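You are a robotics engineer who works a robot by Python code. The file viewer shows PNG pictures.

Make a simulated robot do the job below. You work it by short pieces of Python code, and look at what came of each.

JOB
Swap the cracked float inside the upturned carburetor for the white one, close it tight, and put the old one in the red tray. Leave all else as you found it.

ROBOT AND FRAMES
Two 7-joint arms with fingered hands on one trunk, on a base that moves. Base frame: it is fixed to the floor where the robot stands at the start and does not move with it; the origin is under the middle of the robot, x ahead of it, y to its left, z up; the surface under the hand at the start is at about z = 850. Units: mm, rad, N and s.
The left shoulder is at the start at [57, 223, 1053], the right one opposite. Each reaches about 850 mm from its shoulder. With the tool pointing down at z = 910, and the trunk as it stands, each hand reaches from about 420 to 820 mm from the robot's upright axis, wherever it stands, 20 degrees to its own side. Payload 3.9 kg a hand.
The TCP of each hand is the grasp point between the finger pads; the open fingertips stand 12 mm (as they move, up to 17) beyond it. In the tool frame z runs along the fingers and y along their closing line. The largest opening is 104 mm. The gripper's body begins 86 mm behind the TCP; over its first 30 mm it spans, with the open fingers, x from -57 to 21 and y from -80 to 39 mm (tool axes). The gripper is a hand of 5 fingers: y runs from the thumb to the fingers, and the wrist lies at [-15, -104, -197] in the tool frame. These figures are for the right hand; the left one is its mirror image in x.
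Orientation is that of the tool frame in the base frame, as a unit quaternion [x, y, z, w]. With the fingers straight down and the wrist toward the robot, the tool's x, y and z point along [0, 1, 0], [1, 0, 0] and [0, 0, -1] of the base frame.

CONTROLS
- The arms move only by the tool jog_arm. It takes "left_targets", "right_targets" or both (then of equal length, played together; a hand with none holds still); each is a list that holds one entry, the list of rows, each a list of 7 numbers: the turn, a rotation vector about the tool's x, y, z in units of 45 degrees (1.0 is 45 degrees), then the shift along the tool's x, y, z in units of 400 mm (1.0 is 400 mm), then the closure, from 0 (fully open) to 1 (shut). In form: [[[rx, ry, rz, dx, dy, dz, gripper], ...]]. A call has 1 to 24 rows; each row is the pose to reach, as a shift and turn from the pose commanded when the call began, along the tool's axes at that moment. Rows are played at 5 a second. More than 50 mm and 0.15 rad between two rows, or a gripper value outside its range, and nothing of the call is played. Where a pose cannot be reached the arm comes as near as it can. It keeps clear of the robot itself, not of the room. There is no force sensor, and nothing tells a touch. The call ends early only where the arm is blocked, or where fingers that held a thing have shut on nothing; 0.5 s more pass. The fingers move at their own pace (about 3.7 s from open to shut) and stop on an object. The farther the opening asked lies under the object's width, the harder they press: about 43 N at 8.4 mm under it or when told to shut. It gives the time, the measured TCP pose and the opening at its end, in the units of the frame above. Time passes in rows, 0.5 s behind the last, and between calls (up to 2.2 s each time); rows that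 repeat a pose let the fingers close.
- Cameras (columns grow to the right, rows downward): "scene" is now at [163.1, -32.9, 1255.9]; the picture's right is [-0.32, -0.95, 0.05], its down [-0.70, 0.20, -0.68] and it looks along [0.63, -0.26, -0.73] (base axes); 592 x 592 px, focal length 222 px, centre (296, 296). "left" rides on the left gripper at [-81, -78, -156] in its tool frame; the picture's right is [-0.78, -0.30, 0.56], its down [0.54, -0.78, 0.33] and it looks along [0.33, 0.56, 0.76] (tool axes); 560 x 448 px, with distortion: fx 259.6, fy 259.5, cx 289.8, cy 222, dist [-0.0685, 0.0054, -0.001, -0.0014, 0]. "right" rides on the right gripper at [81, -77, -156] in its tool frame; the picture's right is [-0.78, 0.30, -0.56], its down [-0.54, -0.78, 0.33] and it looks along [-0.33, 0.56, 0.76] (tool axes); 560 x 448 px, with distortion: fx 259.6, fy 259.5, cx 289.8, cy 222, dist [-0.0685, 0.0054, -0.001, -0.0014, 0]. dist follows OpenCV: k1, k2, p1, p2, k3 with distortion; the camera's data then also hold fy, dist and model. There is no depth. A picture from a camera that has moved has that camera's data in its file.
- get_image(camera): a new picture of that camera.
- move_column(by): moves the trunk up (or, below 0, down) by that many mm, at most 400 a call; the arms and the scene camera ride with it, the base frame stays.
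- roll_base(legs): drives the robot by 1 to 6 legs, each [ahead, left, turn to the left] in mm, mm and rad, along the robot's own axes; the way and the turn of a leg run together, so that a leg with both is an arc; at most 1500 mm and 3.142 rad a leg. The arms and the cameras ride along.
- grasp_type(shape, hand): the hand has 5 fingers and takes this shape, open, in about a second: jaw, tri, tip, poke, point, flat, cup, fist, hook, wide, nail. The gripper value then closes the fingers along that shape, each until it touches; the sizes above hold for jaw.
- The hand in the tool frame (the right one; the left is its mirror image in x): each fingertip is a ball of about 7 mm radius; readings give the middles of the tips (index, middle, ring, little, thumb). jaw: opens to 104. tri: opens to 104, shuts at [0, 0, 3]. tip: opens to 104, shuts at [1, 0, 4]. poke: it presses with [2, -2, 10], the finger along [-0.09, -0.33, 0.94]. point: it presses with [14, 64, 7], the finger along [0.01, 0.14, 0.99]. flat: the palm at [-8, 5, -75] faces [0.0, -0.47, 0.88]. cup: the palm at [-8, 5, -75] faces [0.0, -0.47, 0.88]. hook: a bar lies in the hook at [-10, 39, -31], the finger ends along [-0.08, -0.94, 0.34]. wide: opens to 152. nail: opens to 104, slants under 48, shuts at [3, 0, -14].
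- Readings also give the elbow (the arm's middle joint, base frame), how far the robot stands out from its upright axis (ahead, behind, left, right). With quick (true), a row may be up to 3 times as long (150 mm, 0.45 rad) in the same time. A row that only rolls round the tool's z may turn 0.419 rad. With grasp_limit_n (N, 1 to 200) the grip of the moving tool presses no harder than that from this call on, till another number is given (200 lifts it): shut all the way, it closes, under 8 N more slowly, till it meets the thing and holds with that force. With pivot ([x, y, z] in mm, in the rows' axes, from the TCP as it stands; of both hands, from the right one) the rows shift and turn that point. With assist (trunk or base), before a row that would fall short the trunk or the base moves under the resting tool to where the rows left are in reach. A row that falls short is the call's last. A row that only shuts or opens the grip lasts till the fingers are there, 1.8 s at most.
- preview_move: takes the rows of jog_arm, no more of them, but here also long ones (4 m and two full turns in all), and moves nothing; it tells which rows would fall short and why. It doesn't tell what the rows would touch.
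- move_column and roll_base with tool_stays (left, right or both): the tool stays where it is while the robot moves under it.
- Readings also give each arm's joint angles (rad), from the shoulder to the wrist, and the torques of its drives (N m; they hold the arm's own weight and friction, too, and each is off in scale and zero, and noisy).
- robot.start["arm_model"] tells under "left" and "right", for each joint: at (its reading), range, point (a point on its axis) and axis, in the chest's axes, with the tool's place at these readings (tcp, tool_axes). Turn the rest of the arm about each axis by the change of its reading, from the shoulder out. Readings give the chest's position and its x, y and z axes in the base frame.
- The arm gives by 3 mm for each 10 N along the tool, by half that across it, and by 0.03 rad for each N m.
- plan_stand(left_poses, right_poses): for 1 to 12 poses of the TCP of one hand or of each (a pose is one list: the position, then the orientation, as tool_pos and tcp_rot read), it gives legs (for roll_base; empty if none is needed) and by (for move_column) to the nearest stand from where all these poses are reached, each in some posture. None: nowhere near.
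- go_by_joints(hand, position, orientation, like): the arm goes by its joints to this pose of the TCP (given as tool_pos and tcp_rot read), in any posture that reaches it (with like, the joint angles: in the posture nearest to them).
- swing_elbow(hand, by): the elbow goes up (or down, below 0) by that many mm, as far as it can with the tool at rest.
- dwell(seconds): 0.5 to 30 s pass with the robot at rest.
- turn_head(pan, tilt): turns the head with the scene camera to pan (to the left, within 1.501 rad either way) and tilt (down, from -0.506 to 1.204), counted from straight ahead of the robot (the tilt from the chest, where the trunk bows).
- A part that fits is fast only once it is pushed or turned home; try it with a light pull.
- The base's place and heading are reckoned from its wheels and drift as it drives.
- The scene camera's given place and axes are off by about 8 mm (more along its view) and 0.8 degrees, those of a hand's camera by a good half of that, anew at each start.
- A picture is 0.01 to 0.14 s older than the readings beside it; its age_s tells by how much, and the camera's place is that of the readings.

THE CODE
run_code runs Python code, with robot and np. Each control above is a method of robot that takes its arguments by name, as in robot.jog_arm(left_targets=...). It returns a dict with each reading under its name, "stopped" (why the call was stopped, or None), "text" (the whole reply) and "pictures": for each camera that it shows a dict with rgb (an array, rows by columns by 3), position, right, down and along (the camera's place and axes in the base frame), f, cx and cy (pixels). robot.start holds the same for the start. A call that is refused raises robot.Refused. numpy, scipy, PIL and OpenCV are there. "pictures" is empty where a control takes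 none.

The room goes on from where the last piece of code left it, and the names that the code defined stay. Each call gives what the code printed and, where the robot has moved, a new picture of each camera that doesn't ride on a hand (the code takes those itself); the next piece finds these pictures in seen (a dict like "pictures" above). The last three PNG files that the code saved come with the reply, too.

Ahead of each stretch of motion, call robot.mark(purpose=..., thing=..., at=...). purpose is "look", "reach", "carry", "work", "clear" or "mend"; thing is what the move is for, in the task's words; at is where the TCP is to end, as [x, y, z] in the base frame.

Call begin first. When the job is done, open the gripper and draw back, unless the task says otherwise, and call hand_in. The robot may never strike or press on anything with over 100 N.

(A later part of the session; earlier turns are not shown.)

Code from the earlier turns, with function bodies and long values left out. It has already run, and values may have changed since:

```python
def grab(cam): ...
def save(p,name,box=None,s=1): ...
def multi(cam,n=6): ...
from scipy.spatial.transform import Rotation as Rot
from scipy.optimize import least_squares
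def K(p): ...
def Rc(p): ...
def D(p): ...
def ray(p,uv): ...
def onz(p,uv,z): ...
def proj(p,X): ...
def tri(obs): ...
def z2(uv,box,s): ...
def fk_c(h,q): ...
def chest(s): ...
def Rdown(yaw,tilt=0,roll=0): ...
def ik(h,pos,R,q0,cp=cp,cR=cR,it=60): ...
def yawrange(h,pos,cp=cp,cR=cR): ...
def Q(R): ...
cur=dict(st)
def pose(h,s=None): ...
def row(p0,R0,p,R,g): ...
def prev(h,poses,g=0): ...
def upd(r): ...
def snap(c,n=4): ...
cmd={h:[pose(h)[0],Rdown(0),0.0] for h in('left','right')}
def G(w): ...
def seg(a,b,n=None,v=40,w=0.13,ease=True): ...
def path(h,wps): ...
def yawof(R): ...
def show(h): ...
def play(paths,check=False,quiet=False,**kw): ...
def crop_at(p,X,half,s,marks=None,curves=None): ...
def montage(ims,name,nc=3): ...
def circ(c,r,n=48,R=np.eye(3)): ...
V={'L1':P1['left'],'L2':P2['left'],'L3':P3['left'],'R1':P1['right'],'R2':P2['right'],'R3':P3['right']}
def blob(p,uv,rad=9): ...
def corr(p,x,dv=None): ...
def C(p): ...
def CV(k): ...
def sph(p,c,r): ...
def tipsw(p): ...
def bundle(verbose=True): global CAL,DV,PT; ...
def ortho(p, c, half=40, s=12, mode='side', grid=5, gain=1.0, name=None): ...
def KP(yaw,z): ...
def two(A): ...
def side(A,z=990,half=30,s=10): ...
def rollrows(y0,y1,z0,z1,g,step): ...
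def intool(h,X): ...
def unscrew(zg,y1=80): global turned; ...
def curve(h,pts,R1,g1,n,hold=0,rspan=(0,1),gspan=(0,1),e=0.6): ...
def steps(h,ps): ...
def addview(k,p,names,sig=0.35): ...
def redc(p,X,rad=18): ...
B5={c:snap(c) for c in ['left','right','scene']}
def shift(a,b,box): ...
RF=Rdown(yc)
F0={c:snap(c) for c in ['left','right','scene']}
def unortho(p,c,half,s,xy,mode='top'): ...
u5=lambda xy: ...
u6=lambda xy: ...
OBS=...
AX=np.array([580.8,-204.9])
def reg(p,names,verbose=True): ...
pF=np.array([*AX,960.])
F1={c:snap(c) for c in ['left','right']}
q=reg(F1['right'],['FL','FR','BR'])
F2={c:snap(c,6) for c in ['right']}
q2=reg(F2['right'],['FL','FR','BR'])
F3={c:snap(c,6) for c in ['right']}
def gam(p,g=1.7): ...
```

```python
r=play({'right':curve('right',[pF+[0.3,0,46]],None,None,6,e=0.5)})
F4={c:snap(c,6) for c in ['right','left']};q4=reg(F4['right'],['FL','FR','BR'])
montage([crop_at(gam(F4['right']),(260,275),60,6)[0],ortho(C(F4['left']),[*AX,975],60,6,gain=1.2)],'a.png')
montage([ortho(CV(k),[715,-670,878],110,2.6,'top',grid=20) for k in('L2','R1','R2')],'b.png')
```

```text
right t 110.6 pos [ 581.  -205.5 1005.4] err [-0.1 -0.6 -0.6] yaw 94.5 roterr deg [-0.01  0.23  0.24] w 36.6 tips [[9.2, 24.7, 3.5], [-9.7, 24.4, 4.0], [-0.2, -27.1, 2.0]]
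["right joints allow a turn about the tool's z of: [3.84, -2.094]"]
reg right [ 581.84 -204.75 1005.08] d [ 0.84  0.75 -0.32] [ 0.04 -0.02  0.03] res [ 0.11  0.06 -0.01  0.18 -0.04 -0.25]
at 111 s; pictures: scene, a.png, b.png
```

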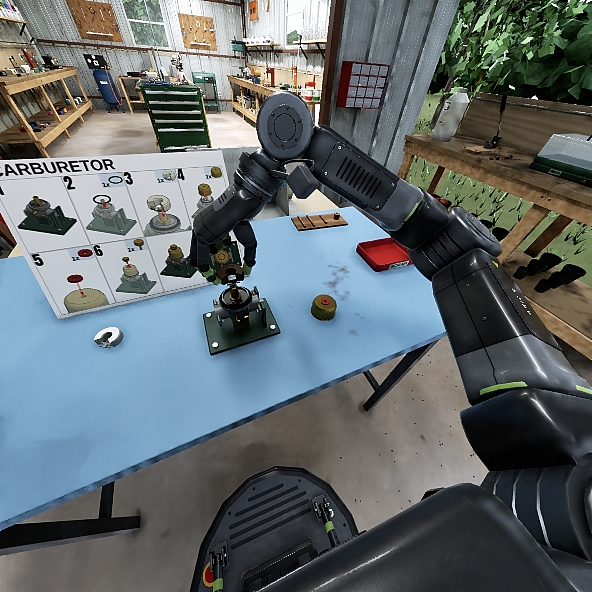

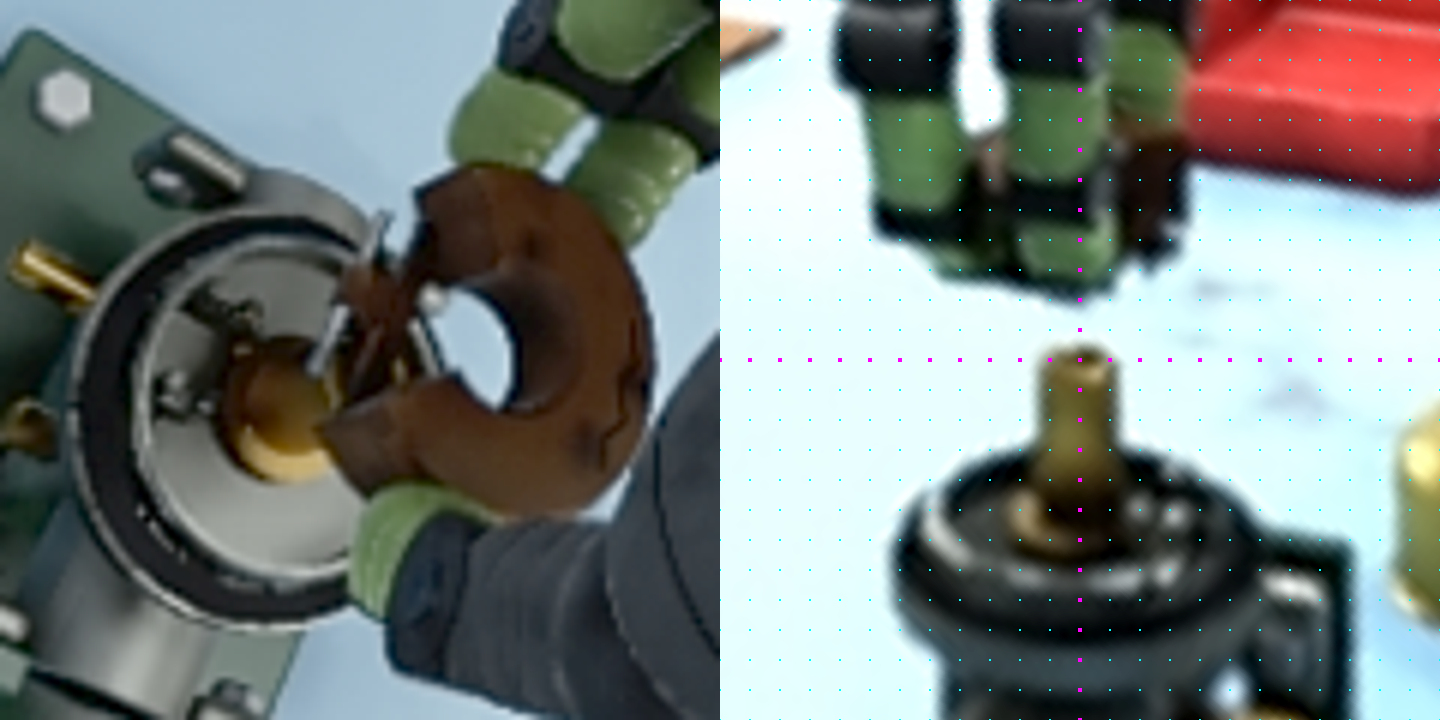

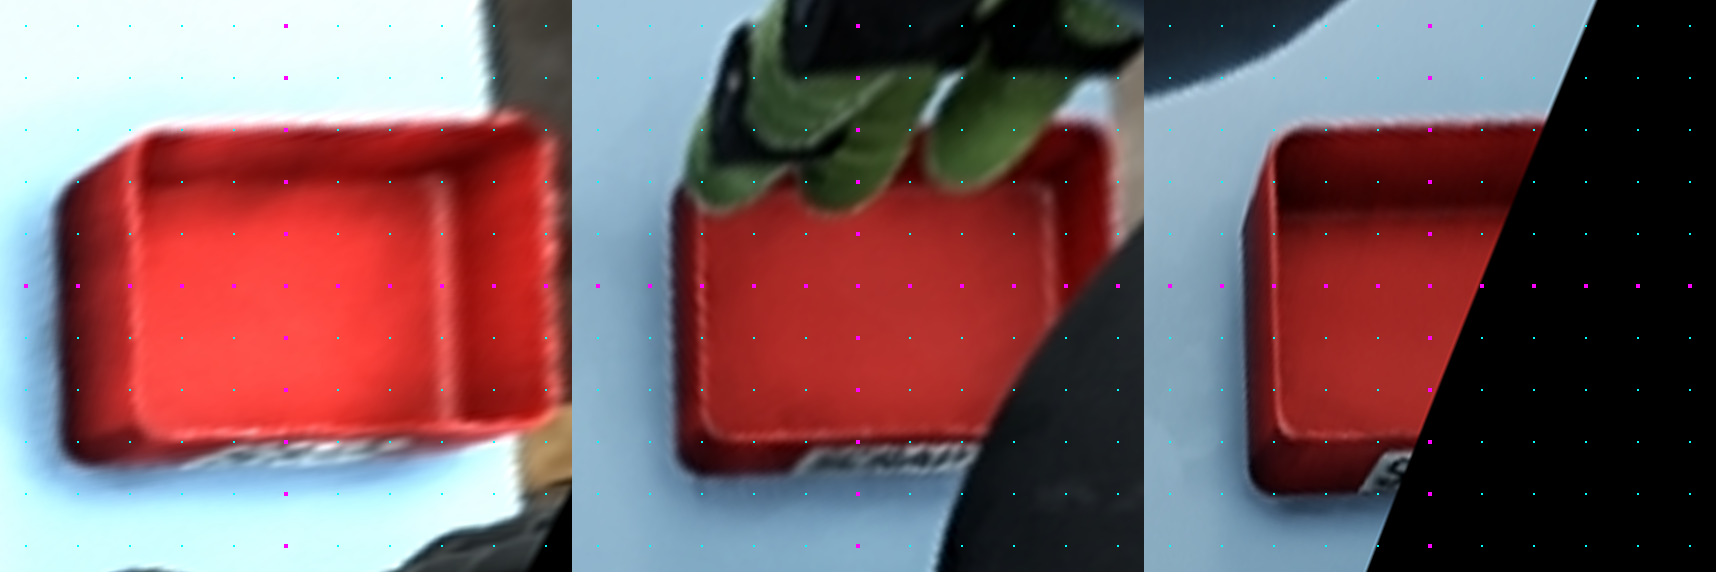

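```python
bx=(200,215)
top=onz(q4,z2((415,440),bx,6),q4['tp'][2]+2.7);o,d=ray(q4,z2((322,428),bx,6));t=(top[:2]-o[:2])@d[:2]/(d[:2]@d[:2]);print(top,o+t*d,q4['tp'])
montage([ortho(CV(k),[615,52,868],35,7,'top') for k in('R4','L4','R5','L1','R3','R2')],'b.png')
pY=np.array([714,-680,868.]);RY=Rdown(-15)
robot.mark(purpose='carry',thing='cracked float: into the red tray',at=pY.tolist())
ps=curve('right',[[640,-450,1030],[714,-680,1020],pY+[0,0,22]],RY,None,18,rspan=(0,0.92),e=0.5)
print(steps('right',ps));play({'right':ps},check=True)
```

```text
[ 574.17 -224.16 1007.78] [ 571.18 -221.24  987.47] [ 581.84 -204.75 1005.08]
(np.float64(45.611002562551505), 0.12880795684472304)
18 every row is in reach
right fingertips at the last pose, as now bent (base frame): [[741.0, -678.0, 887.0], [737.0, -695.0, 887.0], [703.0, -703.0, 956.0], [700.0, -714.0, 961.0], [688.0, -673.0, 888.0]]
at 111 s; pictures: scene, b.png
```

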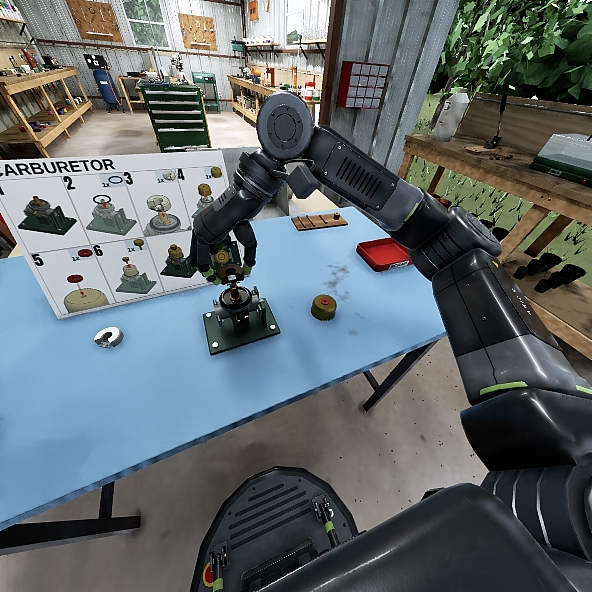

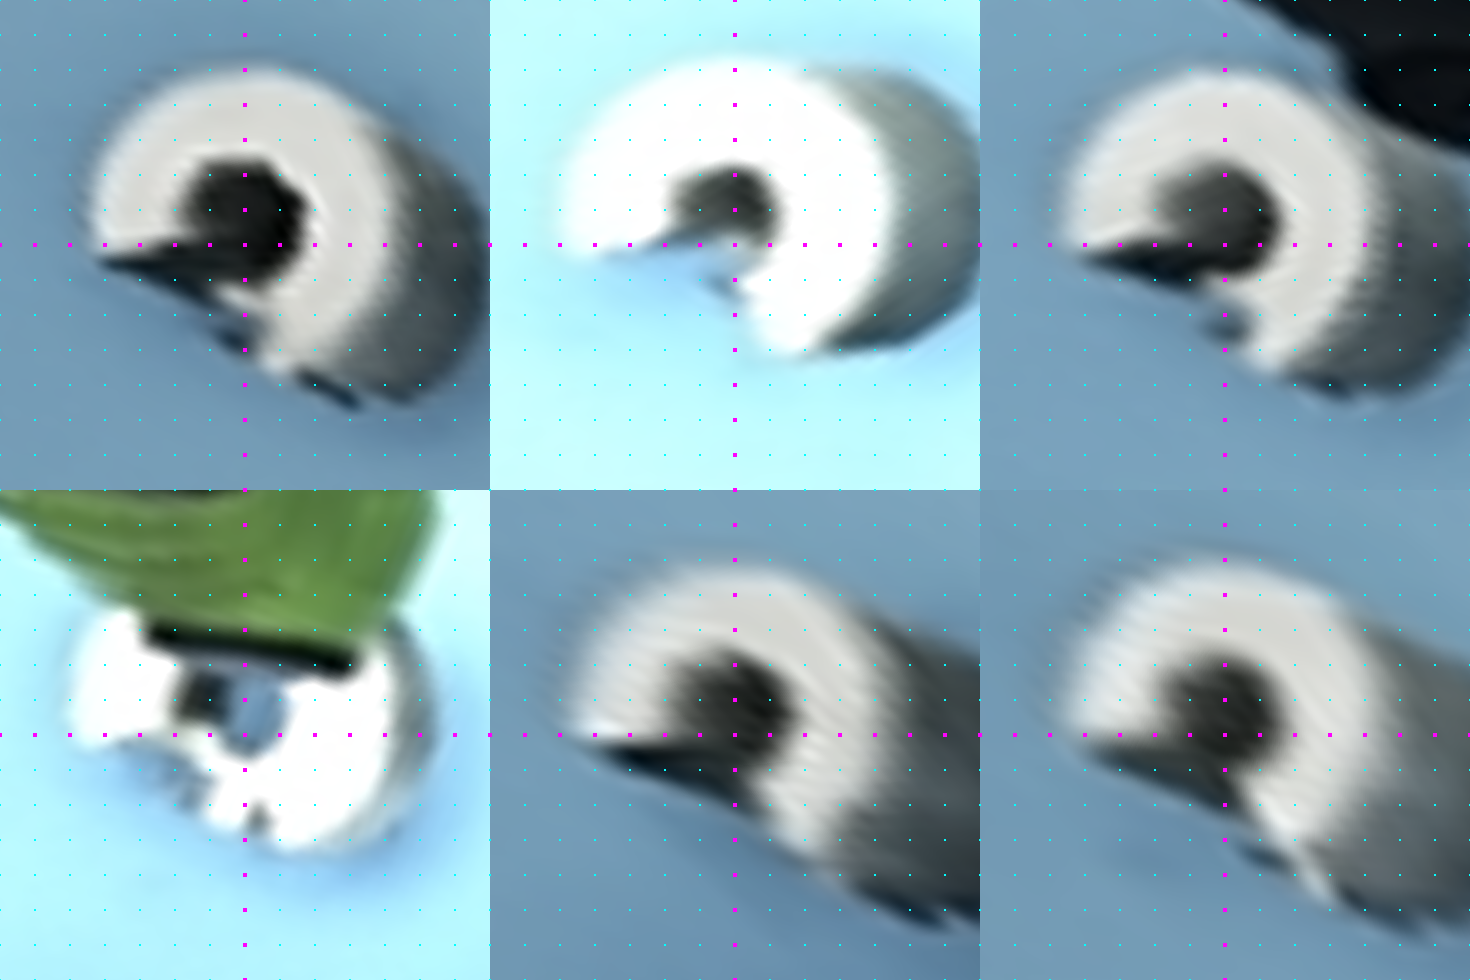

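```python
ps=curve('right',[[640,-450,1030],[714,-680,1030],pY+[0,0,8]],RY,None,19,rspan=(0,0.85),e=0.6)
print(steps('right',ps),np.array([p[0] for p in ps[-7:]]))
r=play({'right':ps})
F5={c:snap(c) for c in ['right']};print(cur['right_joint torques'])
r=play({'right':[[pY+[0,0,dz],RY,G(32)] for dz in(4,1,-1)]})
F6={c:snap(c) for c in ['right']};print(cur['right_joint torques'])
save(F6['right'],'a.png',s=2)
montage([crop_at(gam(a['right']),(275,275),50,6)[0] for a in(F4,F5,F6)],'b.png')
```

```text
(np.float64(47.373110937367684), 0.13193069375125613) [[ 694.88 -618.64  979.53]
 [ 703.08 -645.29  960.18]
 [ 708.6  -662.97  939.01]
 [ 711.72 -672.84  919.03]
 [ 713.22 -677.56  902.1 ]
 [ 713.84 -679.5   888.17]
 [ 714.   -680.    876.  ]]
right t 115.6 pos [ 714.8 -681.3  874.2] err [ 0.8 -1.3 -1.8] yaw -15.1 roterr deg [ 0.12 -0.34 -0.11] w 36.6 tips [[9.2, 24.7, 3.5], [-9.7, 24.4, 4.0], [-0.2, -27.1, 2.0]]
["right joints allow a turn about the tool's z of: [1.92, -1.222]"]
[19.58, 0.63, 7.3, 0.63, -0.41, 0.75, 0.02]
right t 116.4 pos [ 714.7 -680.1  867.8] err [ 0.7 -0.1  0.8] yaw -15.1 roterr deg [ 0.12 -0.34 -0.11] w 36.6 tips [[9.2, 24.7, 3.5], [-9.7, 24.4, 4.0], [-0.2, -27.1, 2.0]]
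["right joints allow a turn about the tool's z of: [1.92, -1.222]"]
[18.75, 1.64, 7.07, 0.81, -0.39, 0.93, 0.01]
at 116 s; pictures: scene, a.png, b.png
```

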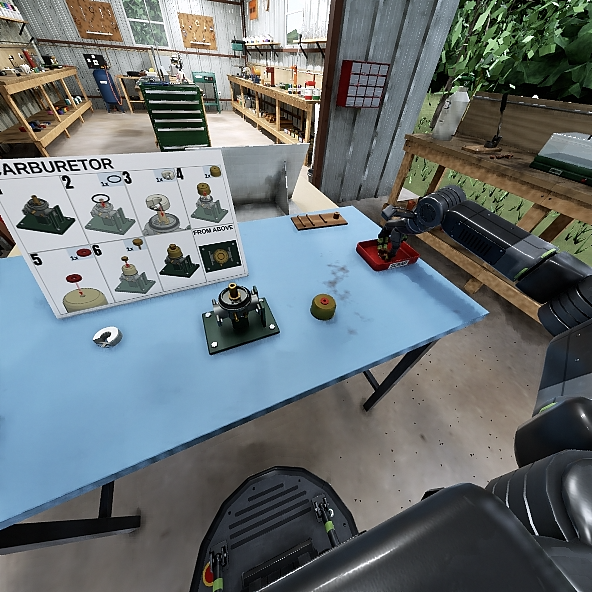

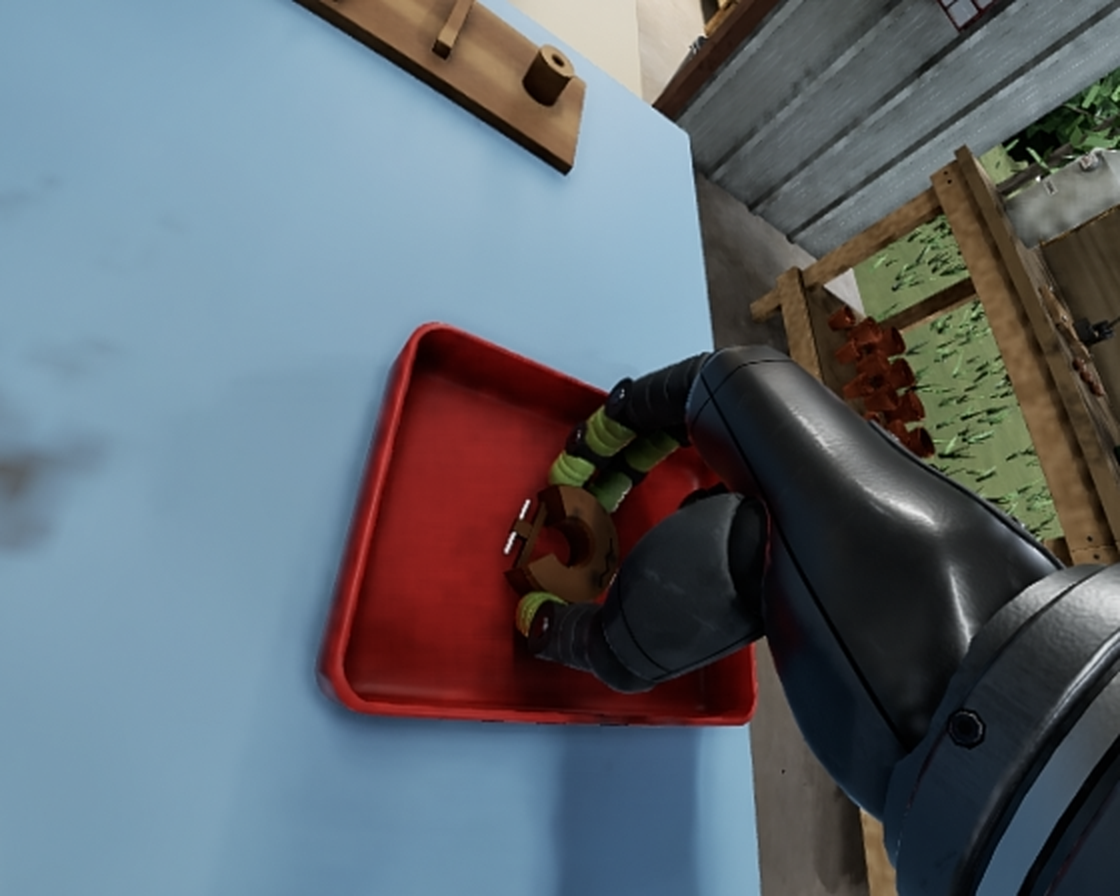

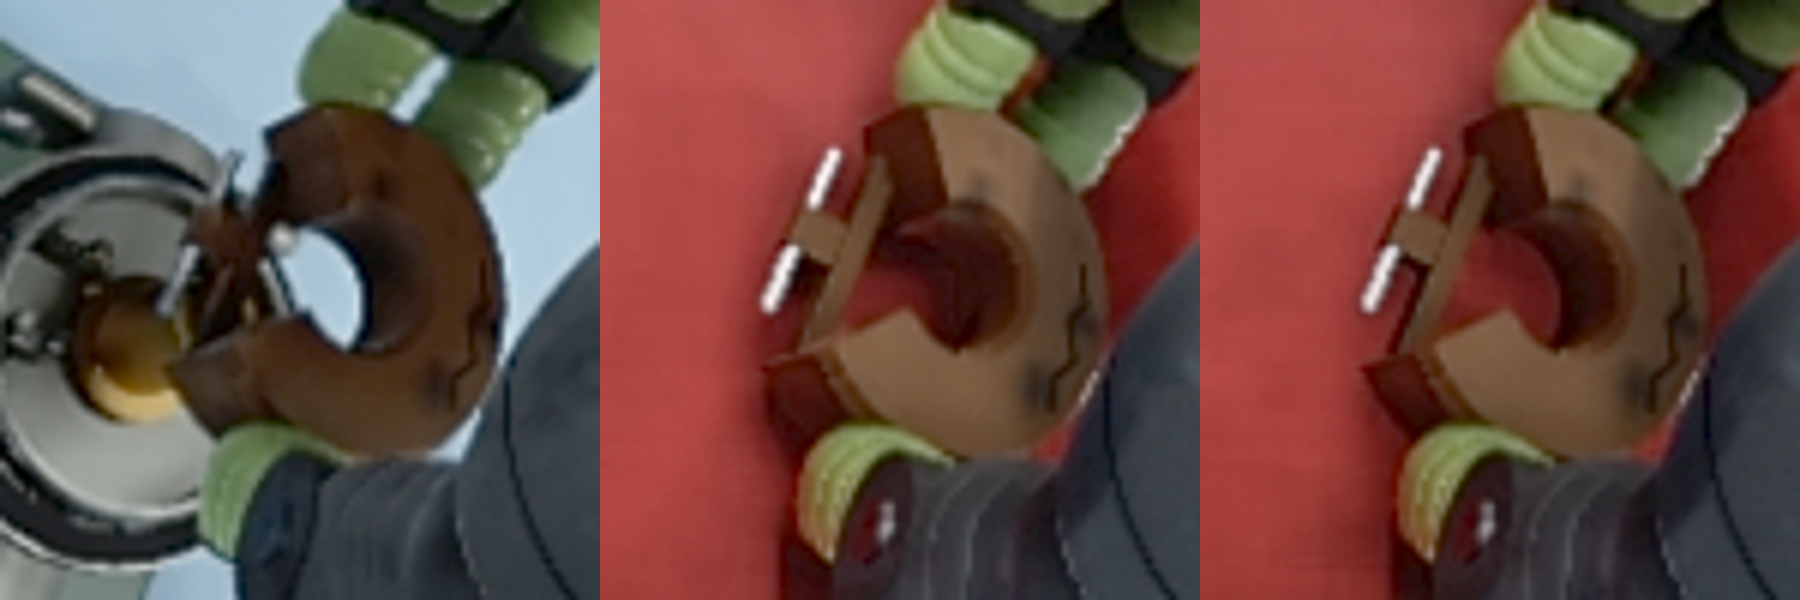

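```python
r=play({'right':[[pY+[0,0,-2.3],RY,G(32)],[pY+[0,0,-2.3],RY,G(57)]]})
F7={c:snap(c) for c in ['right']}
montage([crop_at(gam(a['right']),(275,275),50,6)[0] for a in(F6,F7)],'b.png')
pW=np.array([619,53,865.5]);RW=Rdown(60)
ps=curve('right',[pY+[0,0,170],[680,-560,1100],[630,-150,1090],pW+[0,0,190],pW+[0,0,36]],RW,G(60),24,rspan=(0.15,0.85),gspan=(0.3,0.5),e=0.25)
print(steps('right',ps),np.array([p[0] for p in ps]));play({'right':ps},check=True)
```

```text
right t 118.2 pos [ 715.1 -680.8  866.7] err [ 1.1 -0.8  1. ] yaw -15.1 roterr deg [ 0.12 -0.34 -0.11] w 57.3 tips [[9.0, 35.6, 4.0], [-9.1, 35.6, 3.9], [0.1, -37.3, 2.7]]
["right joints allow a turn about the tool's z of: [1.92, -1.222]"]
(np.float64(47.69593555037366), 0.08705001007319232) [[ 713.59 -678.47  894.43]
 [ 712.24 -672.92  923.28]
 [ 709.71 -661.65  951.64]
 [ 705.94 -643.35  978.07]
 [ 701.11 -618.03 1001.05]
 [ 695.55 -586.77 1019.97]
 [ 689.55 -550.79 1035.04]
 [ 683.29 -511.07 1046.74]
 [ 676.91 -468.38 1055.49]
 [ 670.51 -423.44 1061.61]
 [ 664.2  -376.96 1065.34]
 [ 658.07 -329.69 1066.84]
 [ 652.21 -282.36 1066.23]
 [ 646.68 -235.71 1063.58]
 [ 641.55 -190.43 1058.92]
 [ 636.88 -147.14 1052.26]
 [ 632.69 -106.39 1043.51]
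 [ 629.01  -68.66 1032.48]
 [ 625.86  -34.42 1018.87]
 [ 623.25   -4.26 1002.17]
 [ 621.24   20.8   981.77]
 [ 619.89   39.26  957.41]
 [ 619.19   49.85  930.06]
 [ 619.     53.    901.5 ]]
24 every row is in reach
right fingertips at the last pose, as now bent (base frame): [[629.0, 89.0, 897.0], [644.0, 79.0, 897.0], [637.0, 35.0, 957.0], [647.0, 28.0, 963.0], [601.0, 21.0, 898.0]]
at 118 s; pictures: scene, b.png
```

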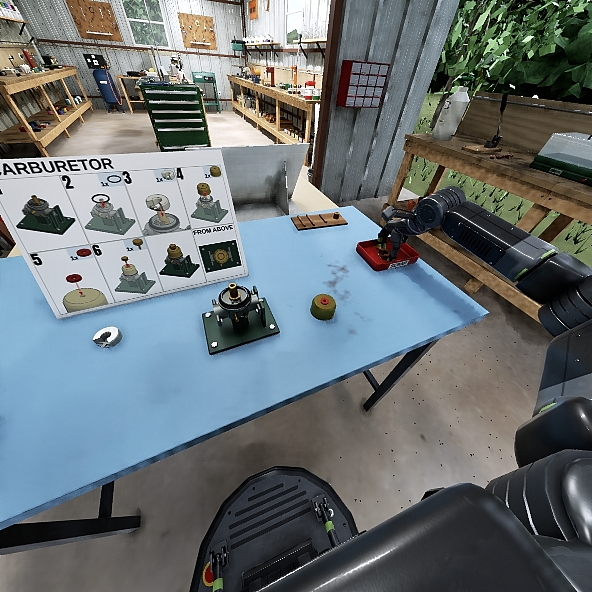

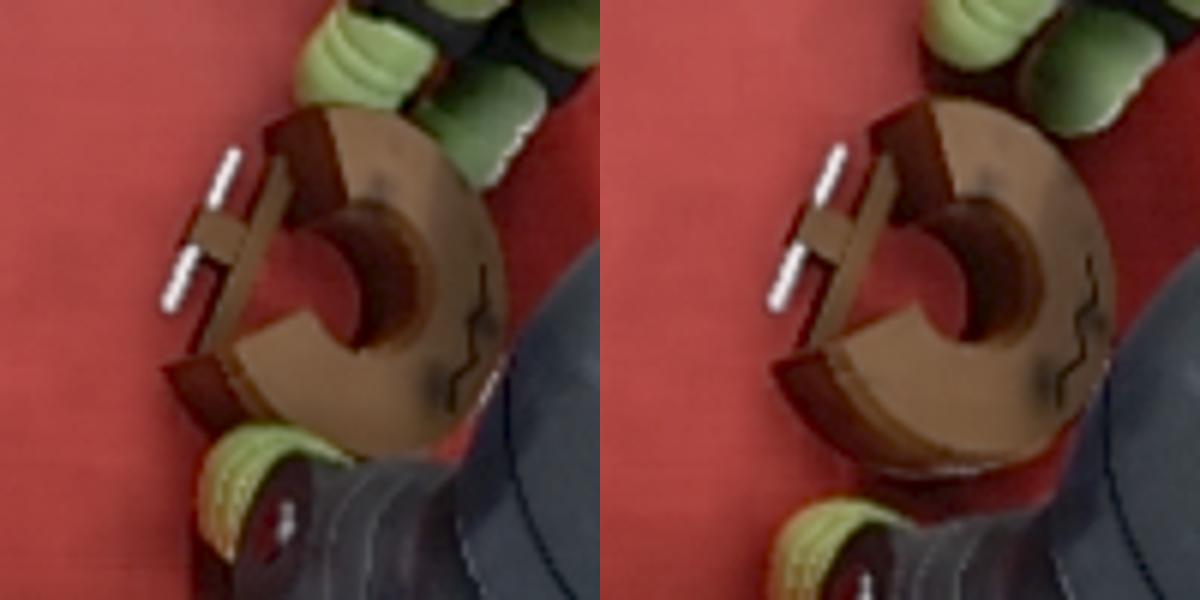

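```python
robot.mark(purpose='reach',thing='white float',at=pW.tolist())
r=play({'right':ps})
W0={c:snap(c) for c in ['right','left']};print(cur['right_elbow'],cur['right_joint angles'])
save(W0['right'],'a.png',s=2);save(W0['left'],'c.png',s=2)
montage([ortho(C(W0[c]),[619,53,868],35,10,'top') for c in('right','left')],'b.png')
```

```text
right t 124.3 pos [619.6  55.6 901.2] err [ 0.6  2.6 -0.3] yaw 60.0 roterr deg [-0.19  0.17 -0.02] w 59.6 tips [[9.0, 35.6, 4.0], [-8.3, 36.8, 3.9], [0.4, -37.6, 2.9]]
["right joints allow a turn about the tool's z of: [1.047, -0.873]"]
[492.7, -337.0, 1088.4] [1.845, -0.124, -1.562, 1.225, 1.459, -0.993, 0.367]
at 124 s; pictures: scene, a.png, c.png, b.png
```

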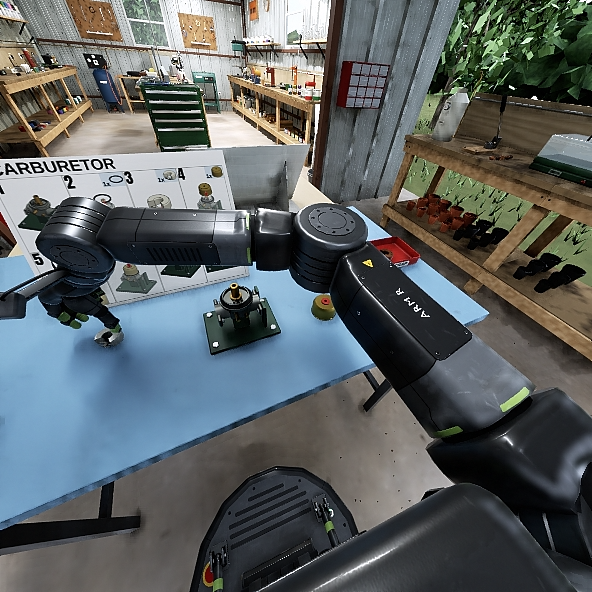

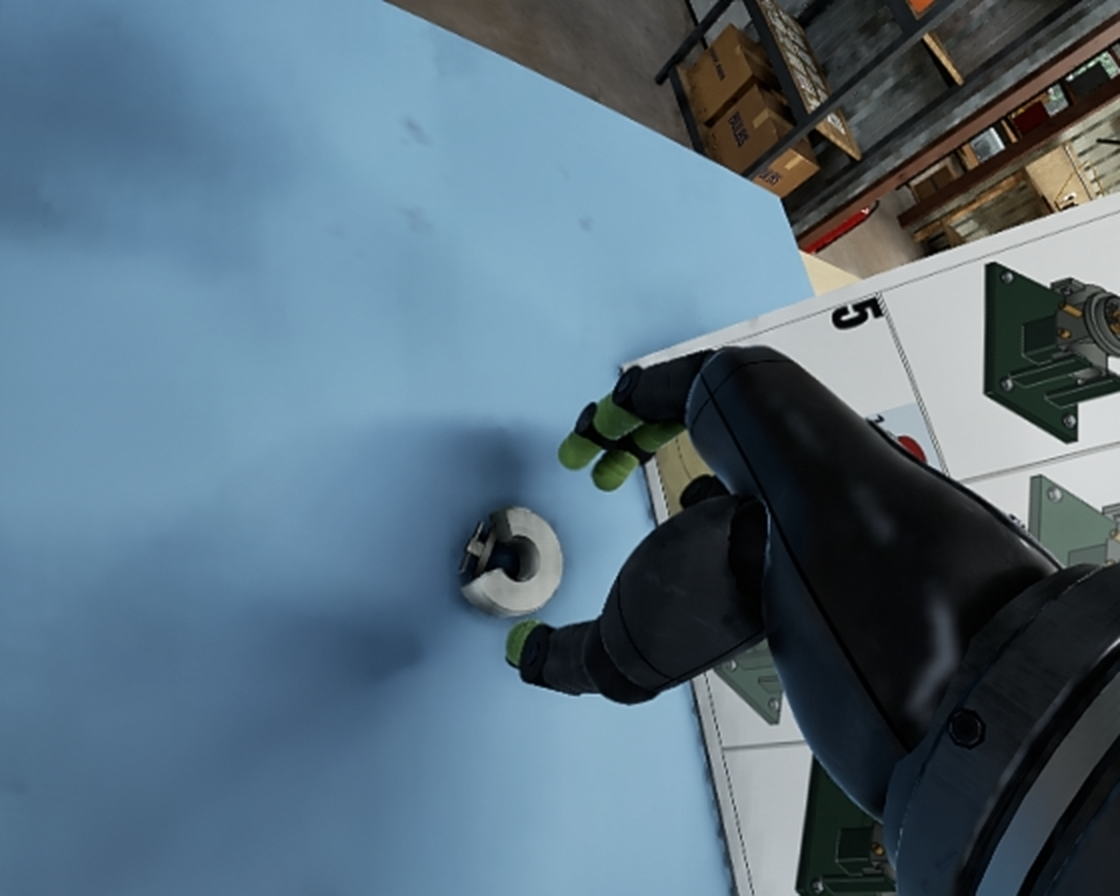

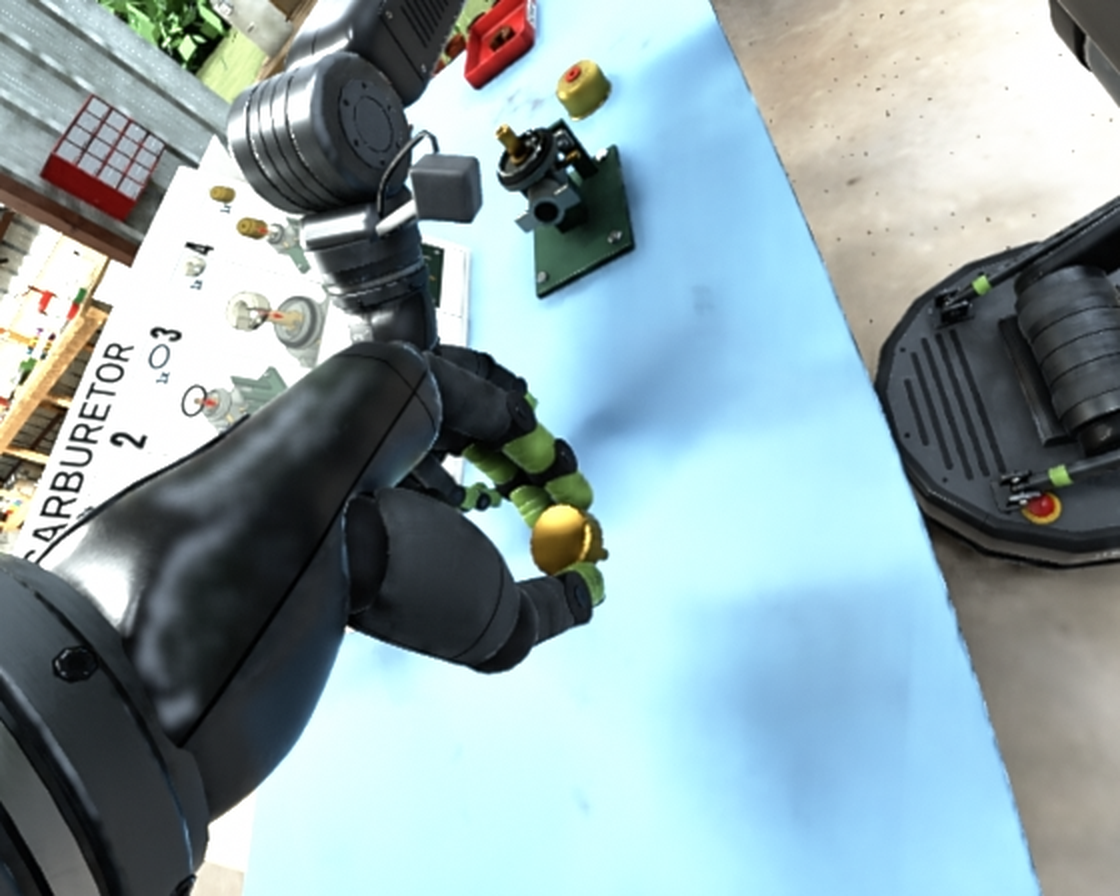

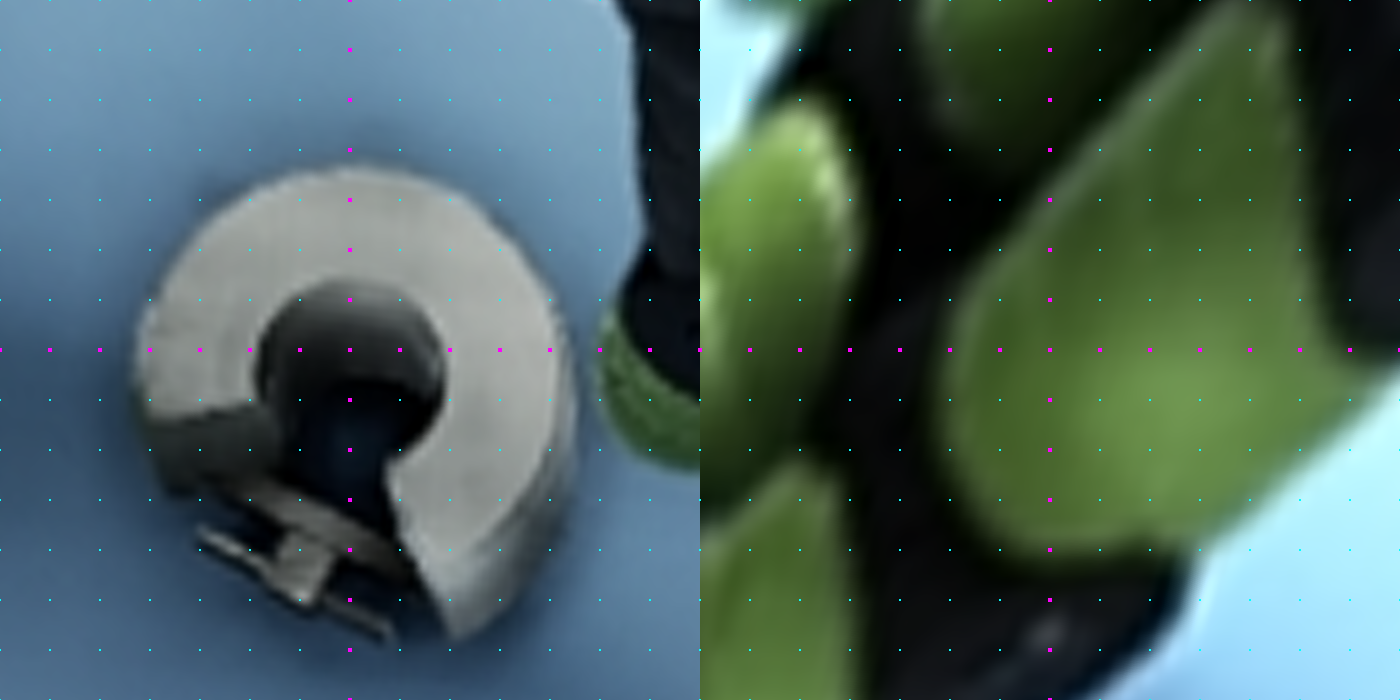

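```python
cmd['right'][0]+=np.array([0.5,1.8,0])
pW=np.array([617.7,53.2,865.5]);RW=Rdown(62)
ps=curve('right',[pW],RW,G(55),4);play({'right':ps},check=True)
r=play({'right':ps})
W1={c:snap(c) for c in ['right']};print(cur['right_elbow'])
def toolcam(p,yaw=90):
    q=C(p) ;M=Rdown(yaw)@p['tR'].T;o=dict(q);o['position']=M@(q['position']-p['tp'])
    for k in('right','down','along'):o[k]=M@q[k]
    return o
montage([ortho(toolcam(a['right']),[0,0,2.7],32,9,'top',gain=1.6) for a in(F1,F5,W1)],'b.png')
```

```text
4 every row is in reach
right fingertips at the last pose, as now bent (base frame): [[626.0, 88.0, 861.0], [643.0, 80.0, 861.0], [636.0, 34.0, 920.0], [646.0, 27.0, 927.0], [600.0, 18.0, 862.0]]
right t 125.7 pos [615.7  50.7 863.7] err [-2.  -2.5 -1.8] yaw 61.8 roterr deg [-0.19 -0.31 -0.24] w 55.0 tips [[7.9, 34.9, 4.2], [-8.9, 34.3, 4.3], [-0.3, -36.6, 3.1]]
["right joints allow a turn about the tool's z of: [1.222, -0.873]"]
[496.4, -342.7, 1067.6]
at 126 s; pictures: scene, b.png
```

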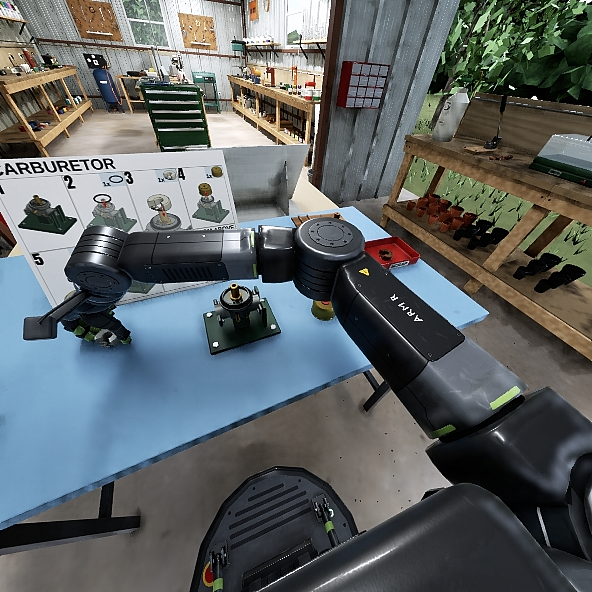

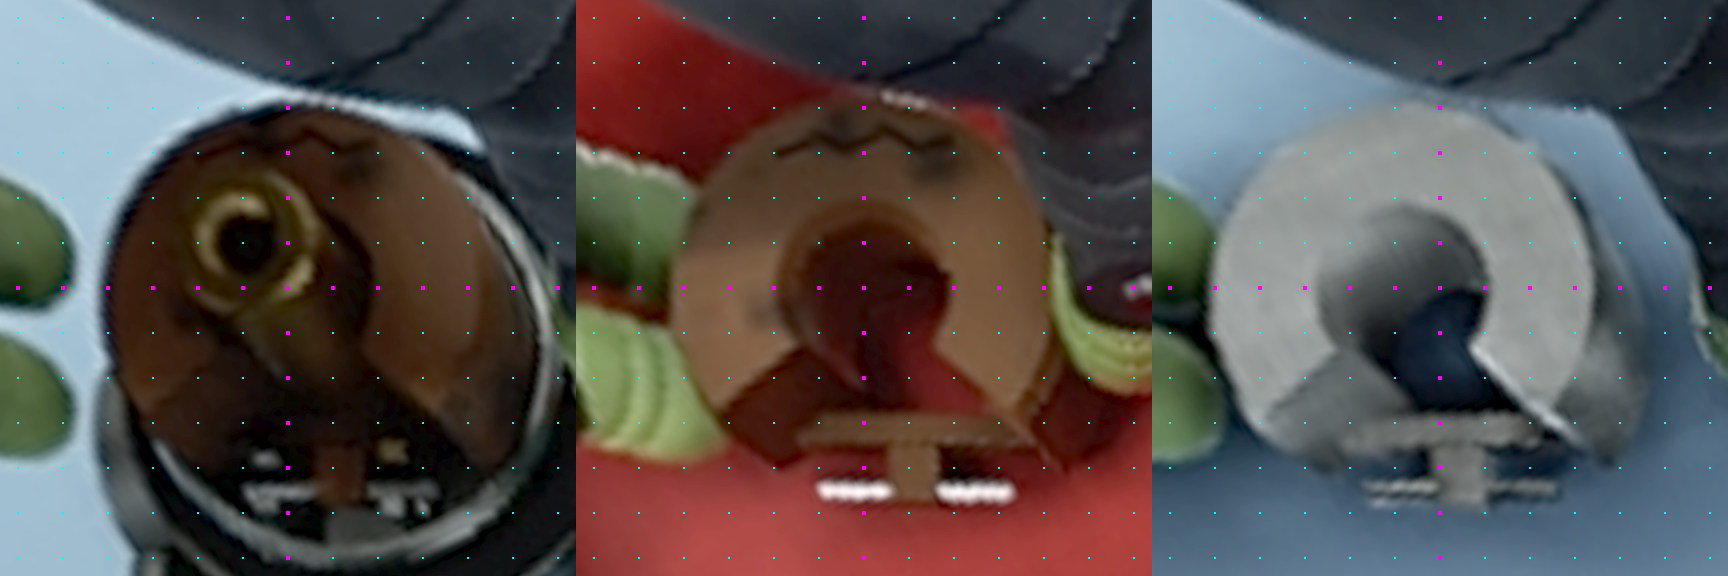

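```python
pW2=pW+RW@np.array([0,3.7,0])+[0,0,0.5]
r=play({'right':[[pW2,RW,G(55)],[pW2,RW,G(50)],[pW2,RW,G(32)]]},grasp_limit_n=15)
W2={c:snap(c) for c in ['right']}
montage([ortho(toolcam(a['right']),[0,0,2.7],32,9,'top',gain=1.6) for a in(F2,F5,W2)],'b.png')
```

```text
right t 127.5 pos [618.6  54.8 865.6] err [-0.84 -1.67 -0.4 ] yaw 61.8 roterr deg [-0.19 -0.31 -0.24] w 38.0 tips [[8.8, 25.8, 4.3], [-7.8, 26.7, 4.4], [-0.3, -26.9, 3.1]]
["right joints allow a turn about the tool's z of: [1.047, -0.873]"]
at 128 s; pictures: scene, b.png
```

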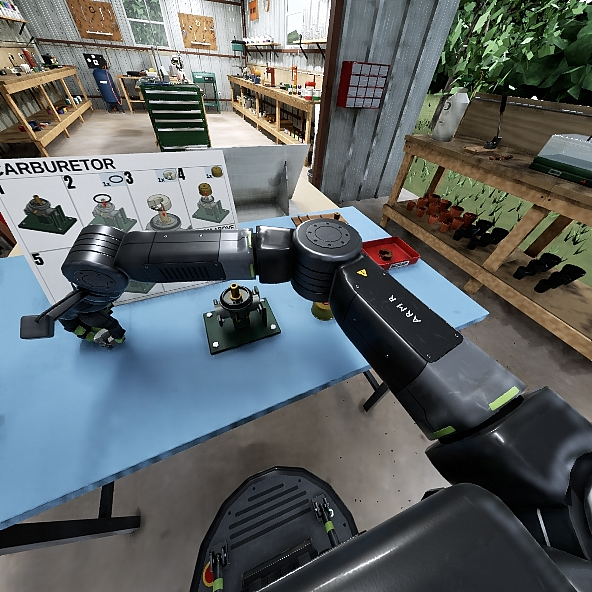

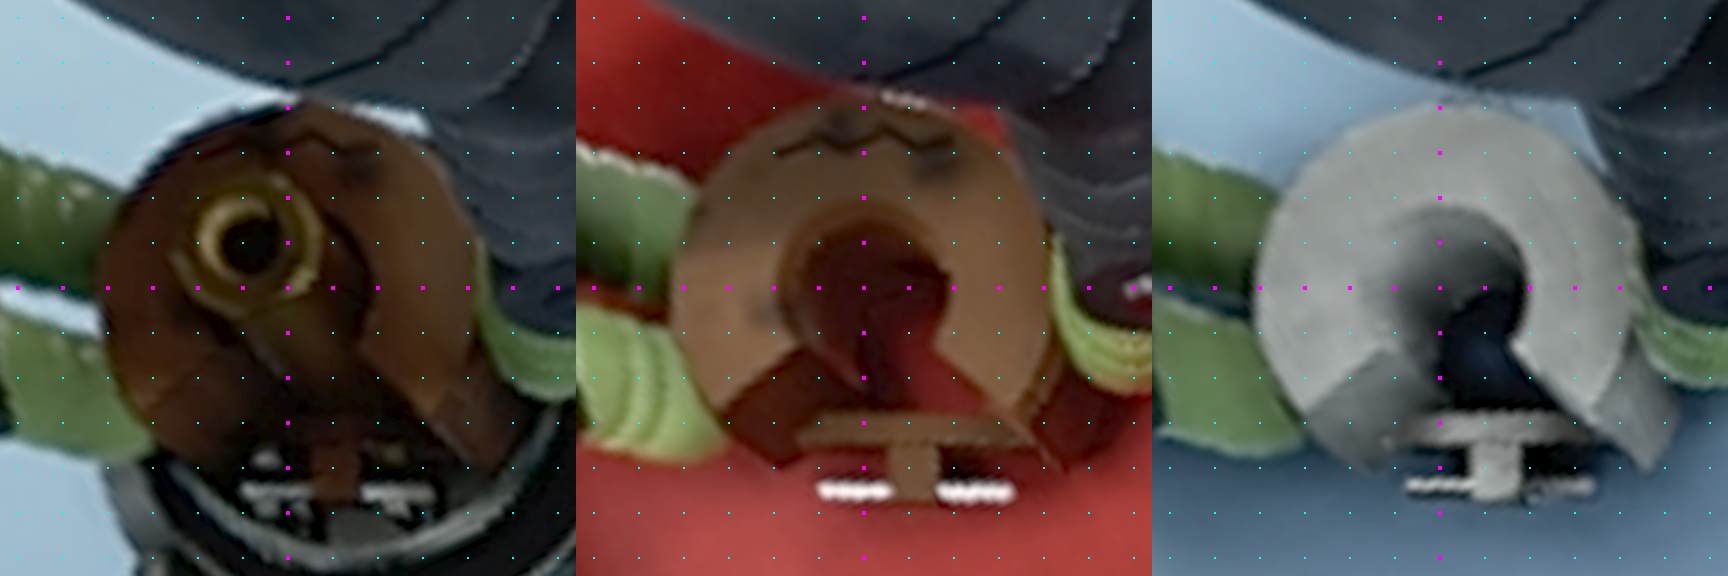

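```python
cmd['right'][0]+=np.array([-0.5,-1.6,0])
pN=q2['tp']+RF@np.array([0,0.9,0])
robot.mark(purpose='carry',thing='white float: onto the post',at=pN.tolist())
ps=curve('right',[pW2+[0,0,150],[605,-20,1070],pN+[0,0,110],pN+[0,0,36]],RF,None,15,rspan=(0.15,0.85),e=0.7)
print(steps('right',ps),np.array([p[0] for p in ps]));play({'right':ps},check=True)
r=play({'right':ps})
W3={c:snap(c) for c in ['right','left']};q=reg(W3['right'],['FL','FR','BR']);print(pN,yawof(q['tR']),yawof(q2['tR']))
montage([ortho(toolcam(a['right']),[0,0,2.7],36,9,'top',gain=1.6) for a in(W2,W3)],'b.png')
ortho(C(W3['left']),[*AX,975],50,8,gain=1.,name='c.png')
```

```text
(np.float64(45.01140210070787), 0.059909208830761757) [[ 618.95   54.86  874.53]
 [ 618.9    54.52  886.19]
 [ 618.68   53.18  903.51]
 [ 618.01   49.23  927.88]
 [ 616.39   39.49  958.64]
 [ 613.16   19.54  991.87]
 [ 608.16  -12.71 1020.42]
 [ 602.11  -53.29 1038.94]
 [ 596.01  -95.57 1046.95]
 [ 590.61 -134.15 1046.29]
 [ 586.35 -165.33 1039.08]
 [ 583.46 -186.92 1027.63]
 [ 581.92 -198.59 1014.98]
 [ 581.34 -203.02 1004.25]
 [ 581.21 -203.97  995.8 ]]
15 every row is in reach
right fingertips at the last pose, as now bent (base frame): [[570.0, -179.0, 992.0], [587.0, -177.0, 992.0], [607.0, -210.0, 1057.0], [618.0, -209.0, 1063.0], [583.0, -231.0, 993.0]]
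right t 131.0 pos [ 580.7 -203.6  996.1] err [-0.51  0.37  0.3 ] yaw 94.2 roterr deg [-0.12  0.11  0.01] w 38.1 tips [[8.8, 25.8, 4.3], [-7.8, 26.7, 4.4], [-0.3, -26.9, 3.1]]
["right joints allow a turn about the tool's z of: [3.84, -2.094]"]
reg right [ 579.21 -204.12  996.15] d [-1.49 -0.52  0.05] [-0.    0.05  0.03] res [ 0.02 -0.09 -0.1   0.16 -0.   -0.12]
[ 581.21 -203.97  959.8 ] 94.2719701425848 94.38090011225796
at 131 s; pictures: scene, b.png, c.png
```

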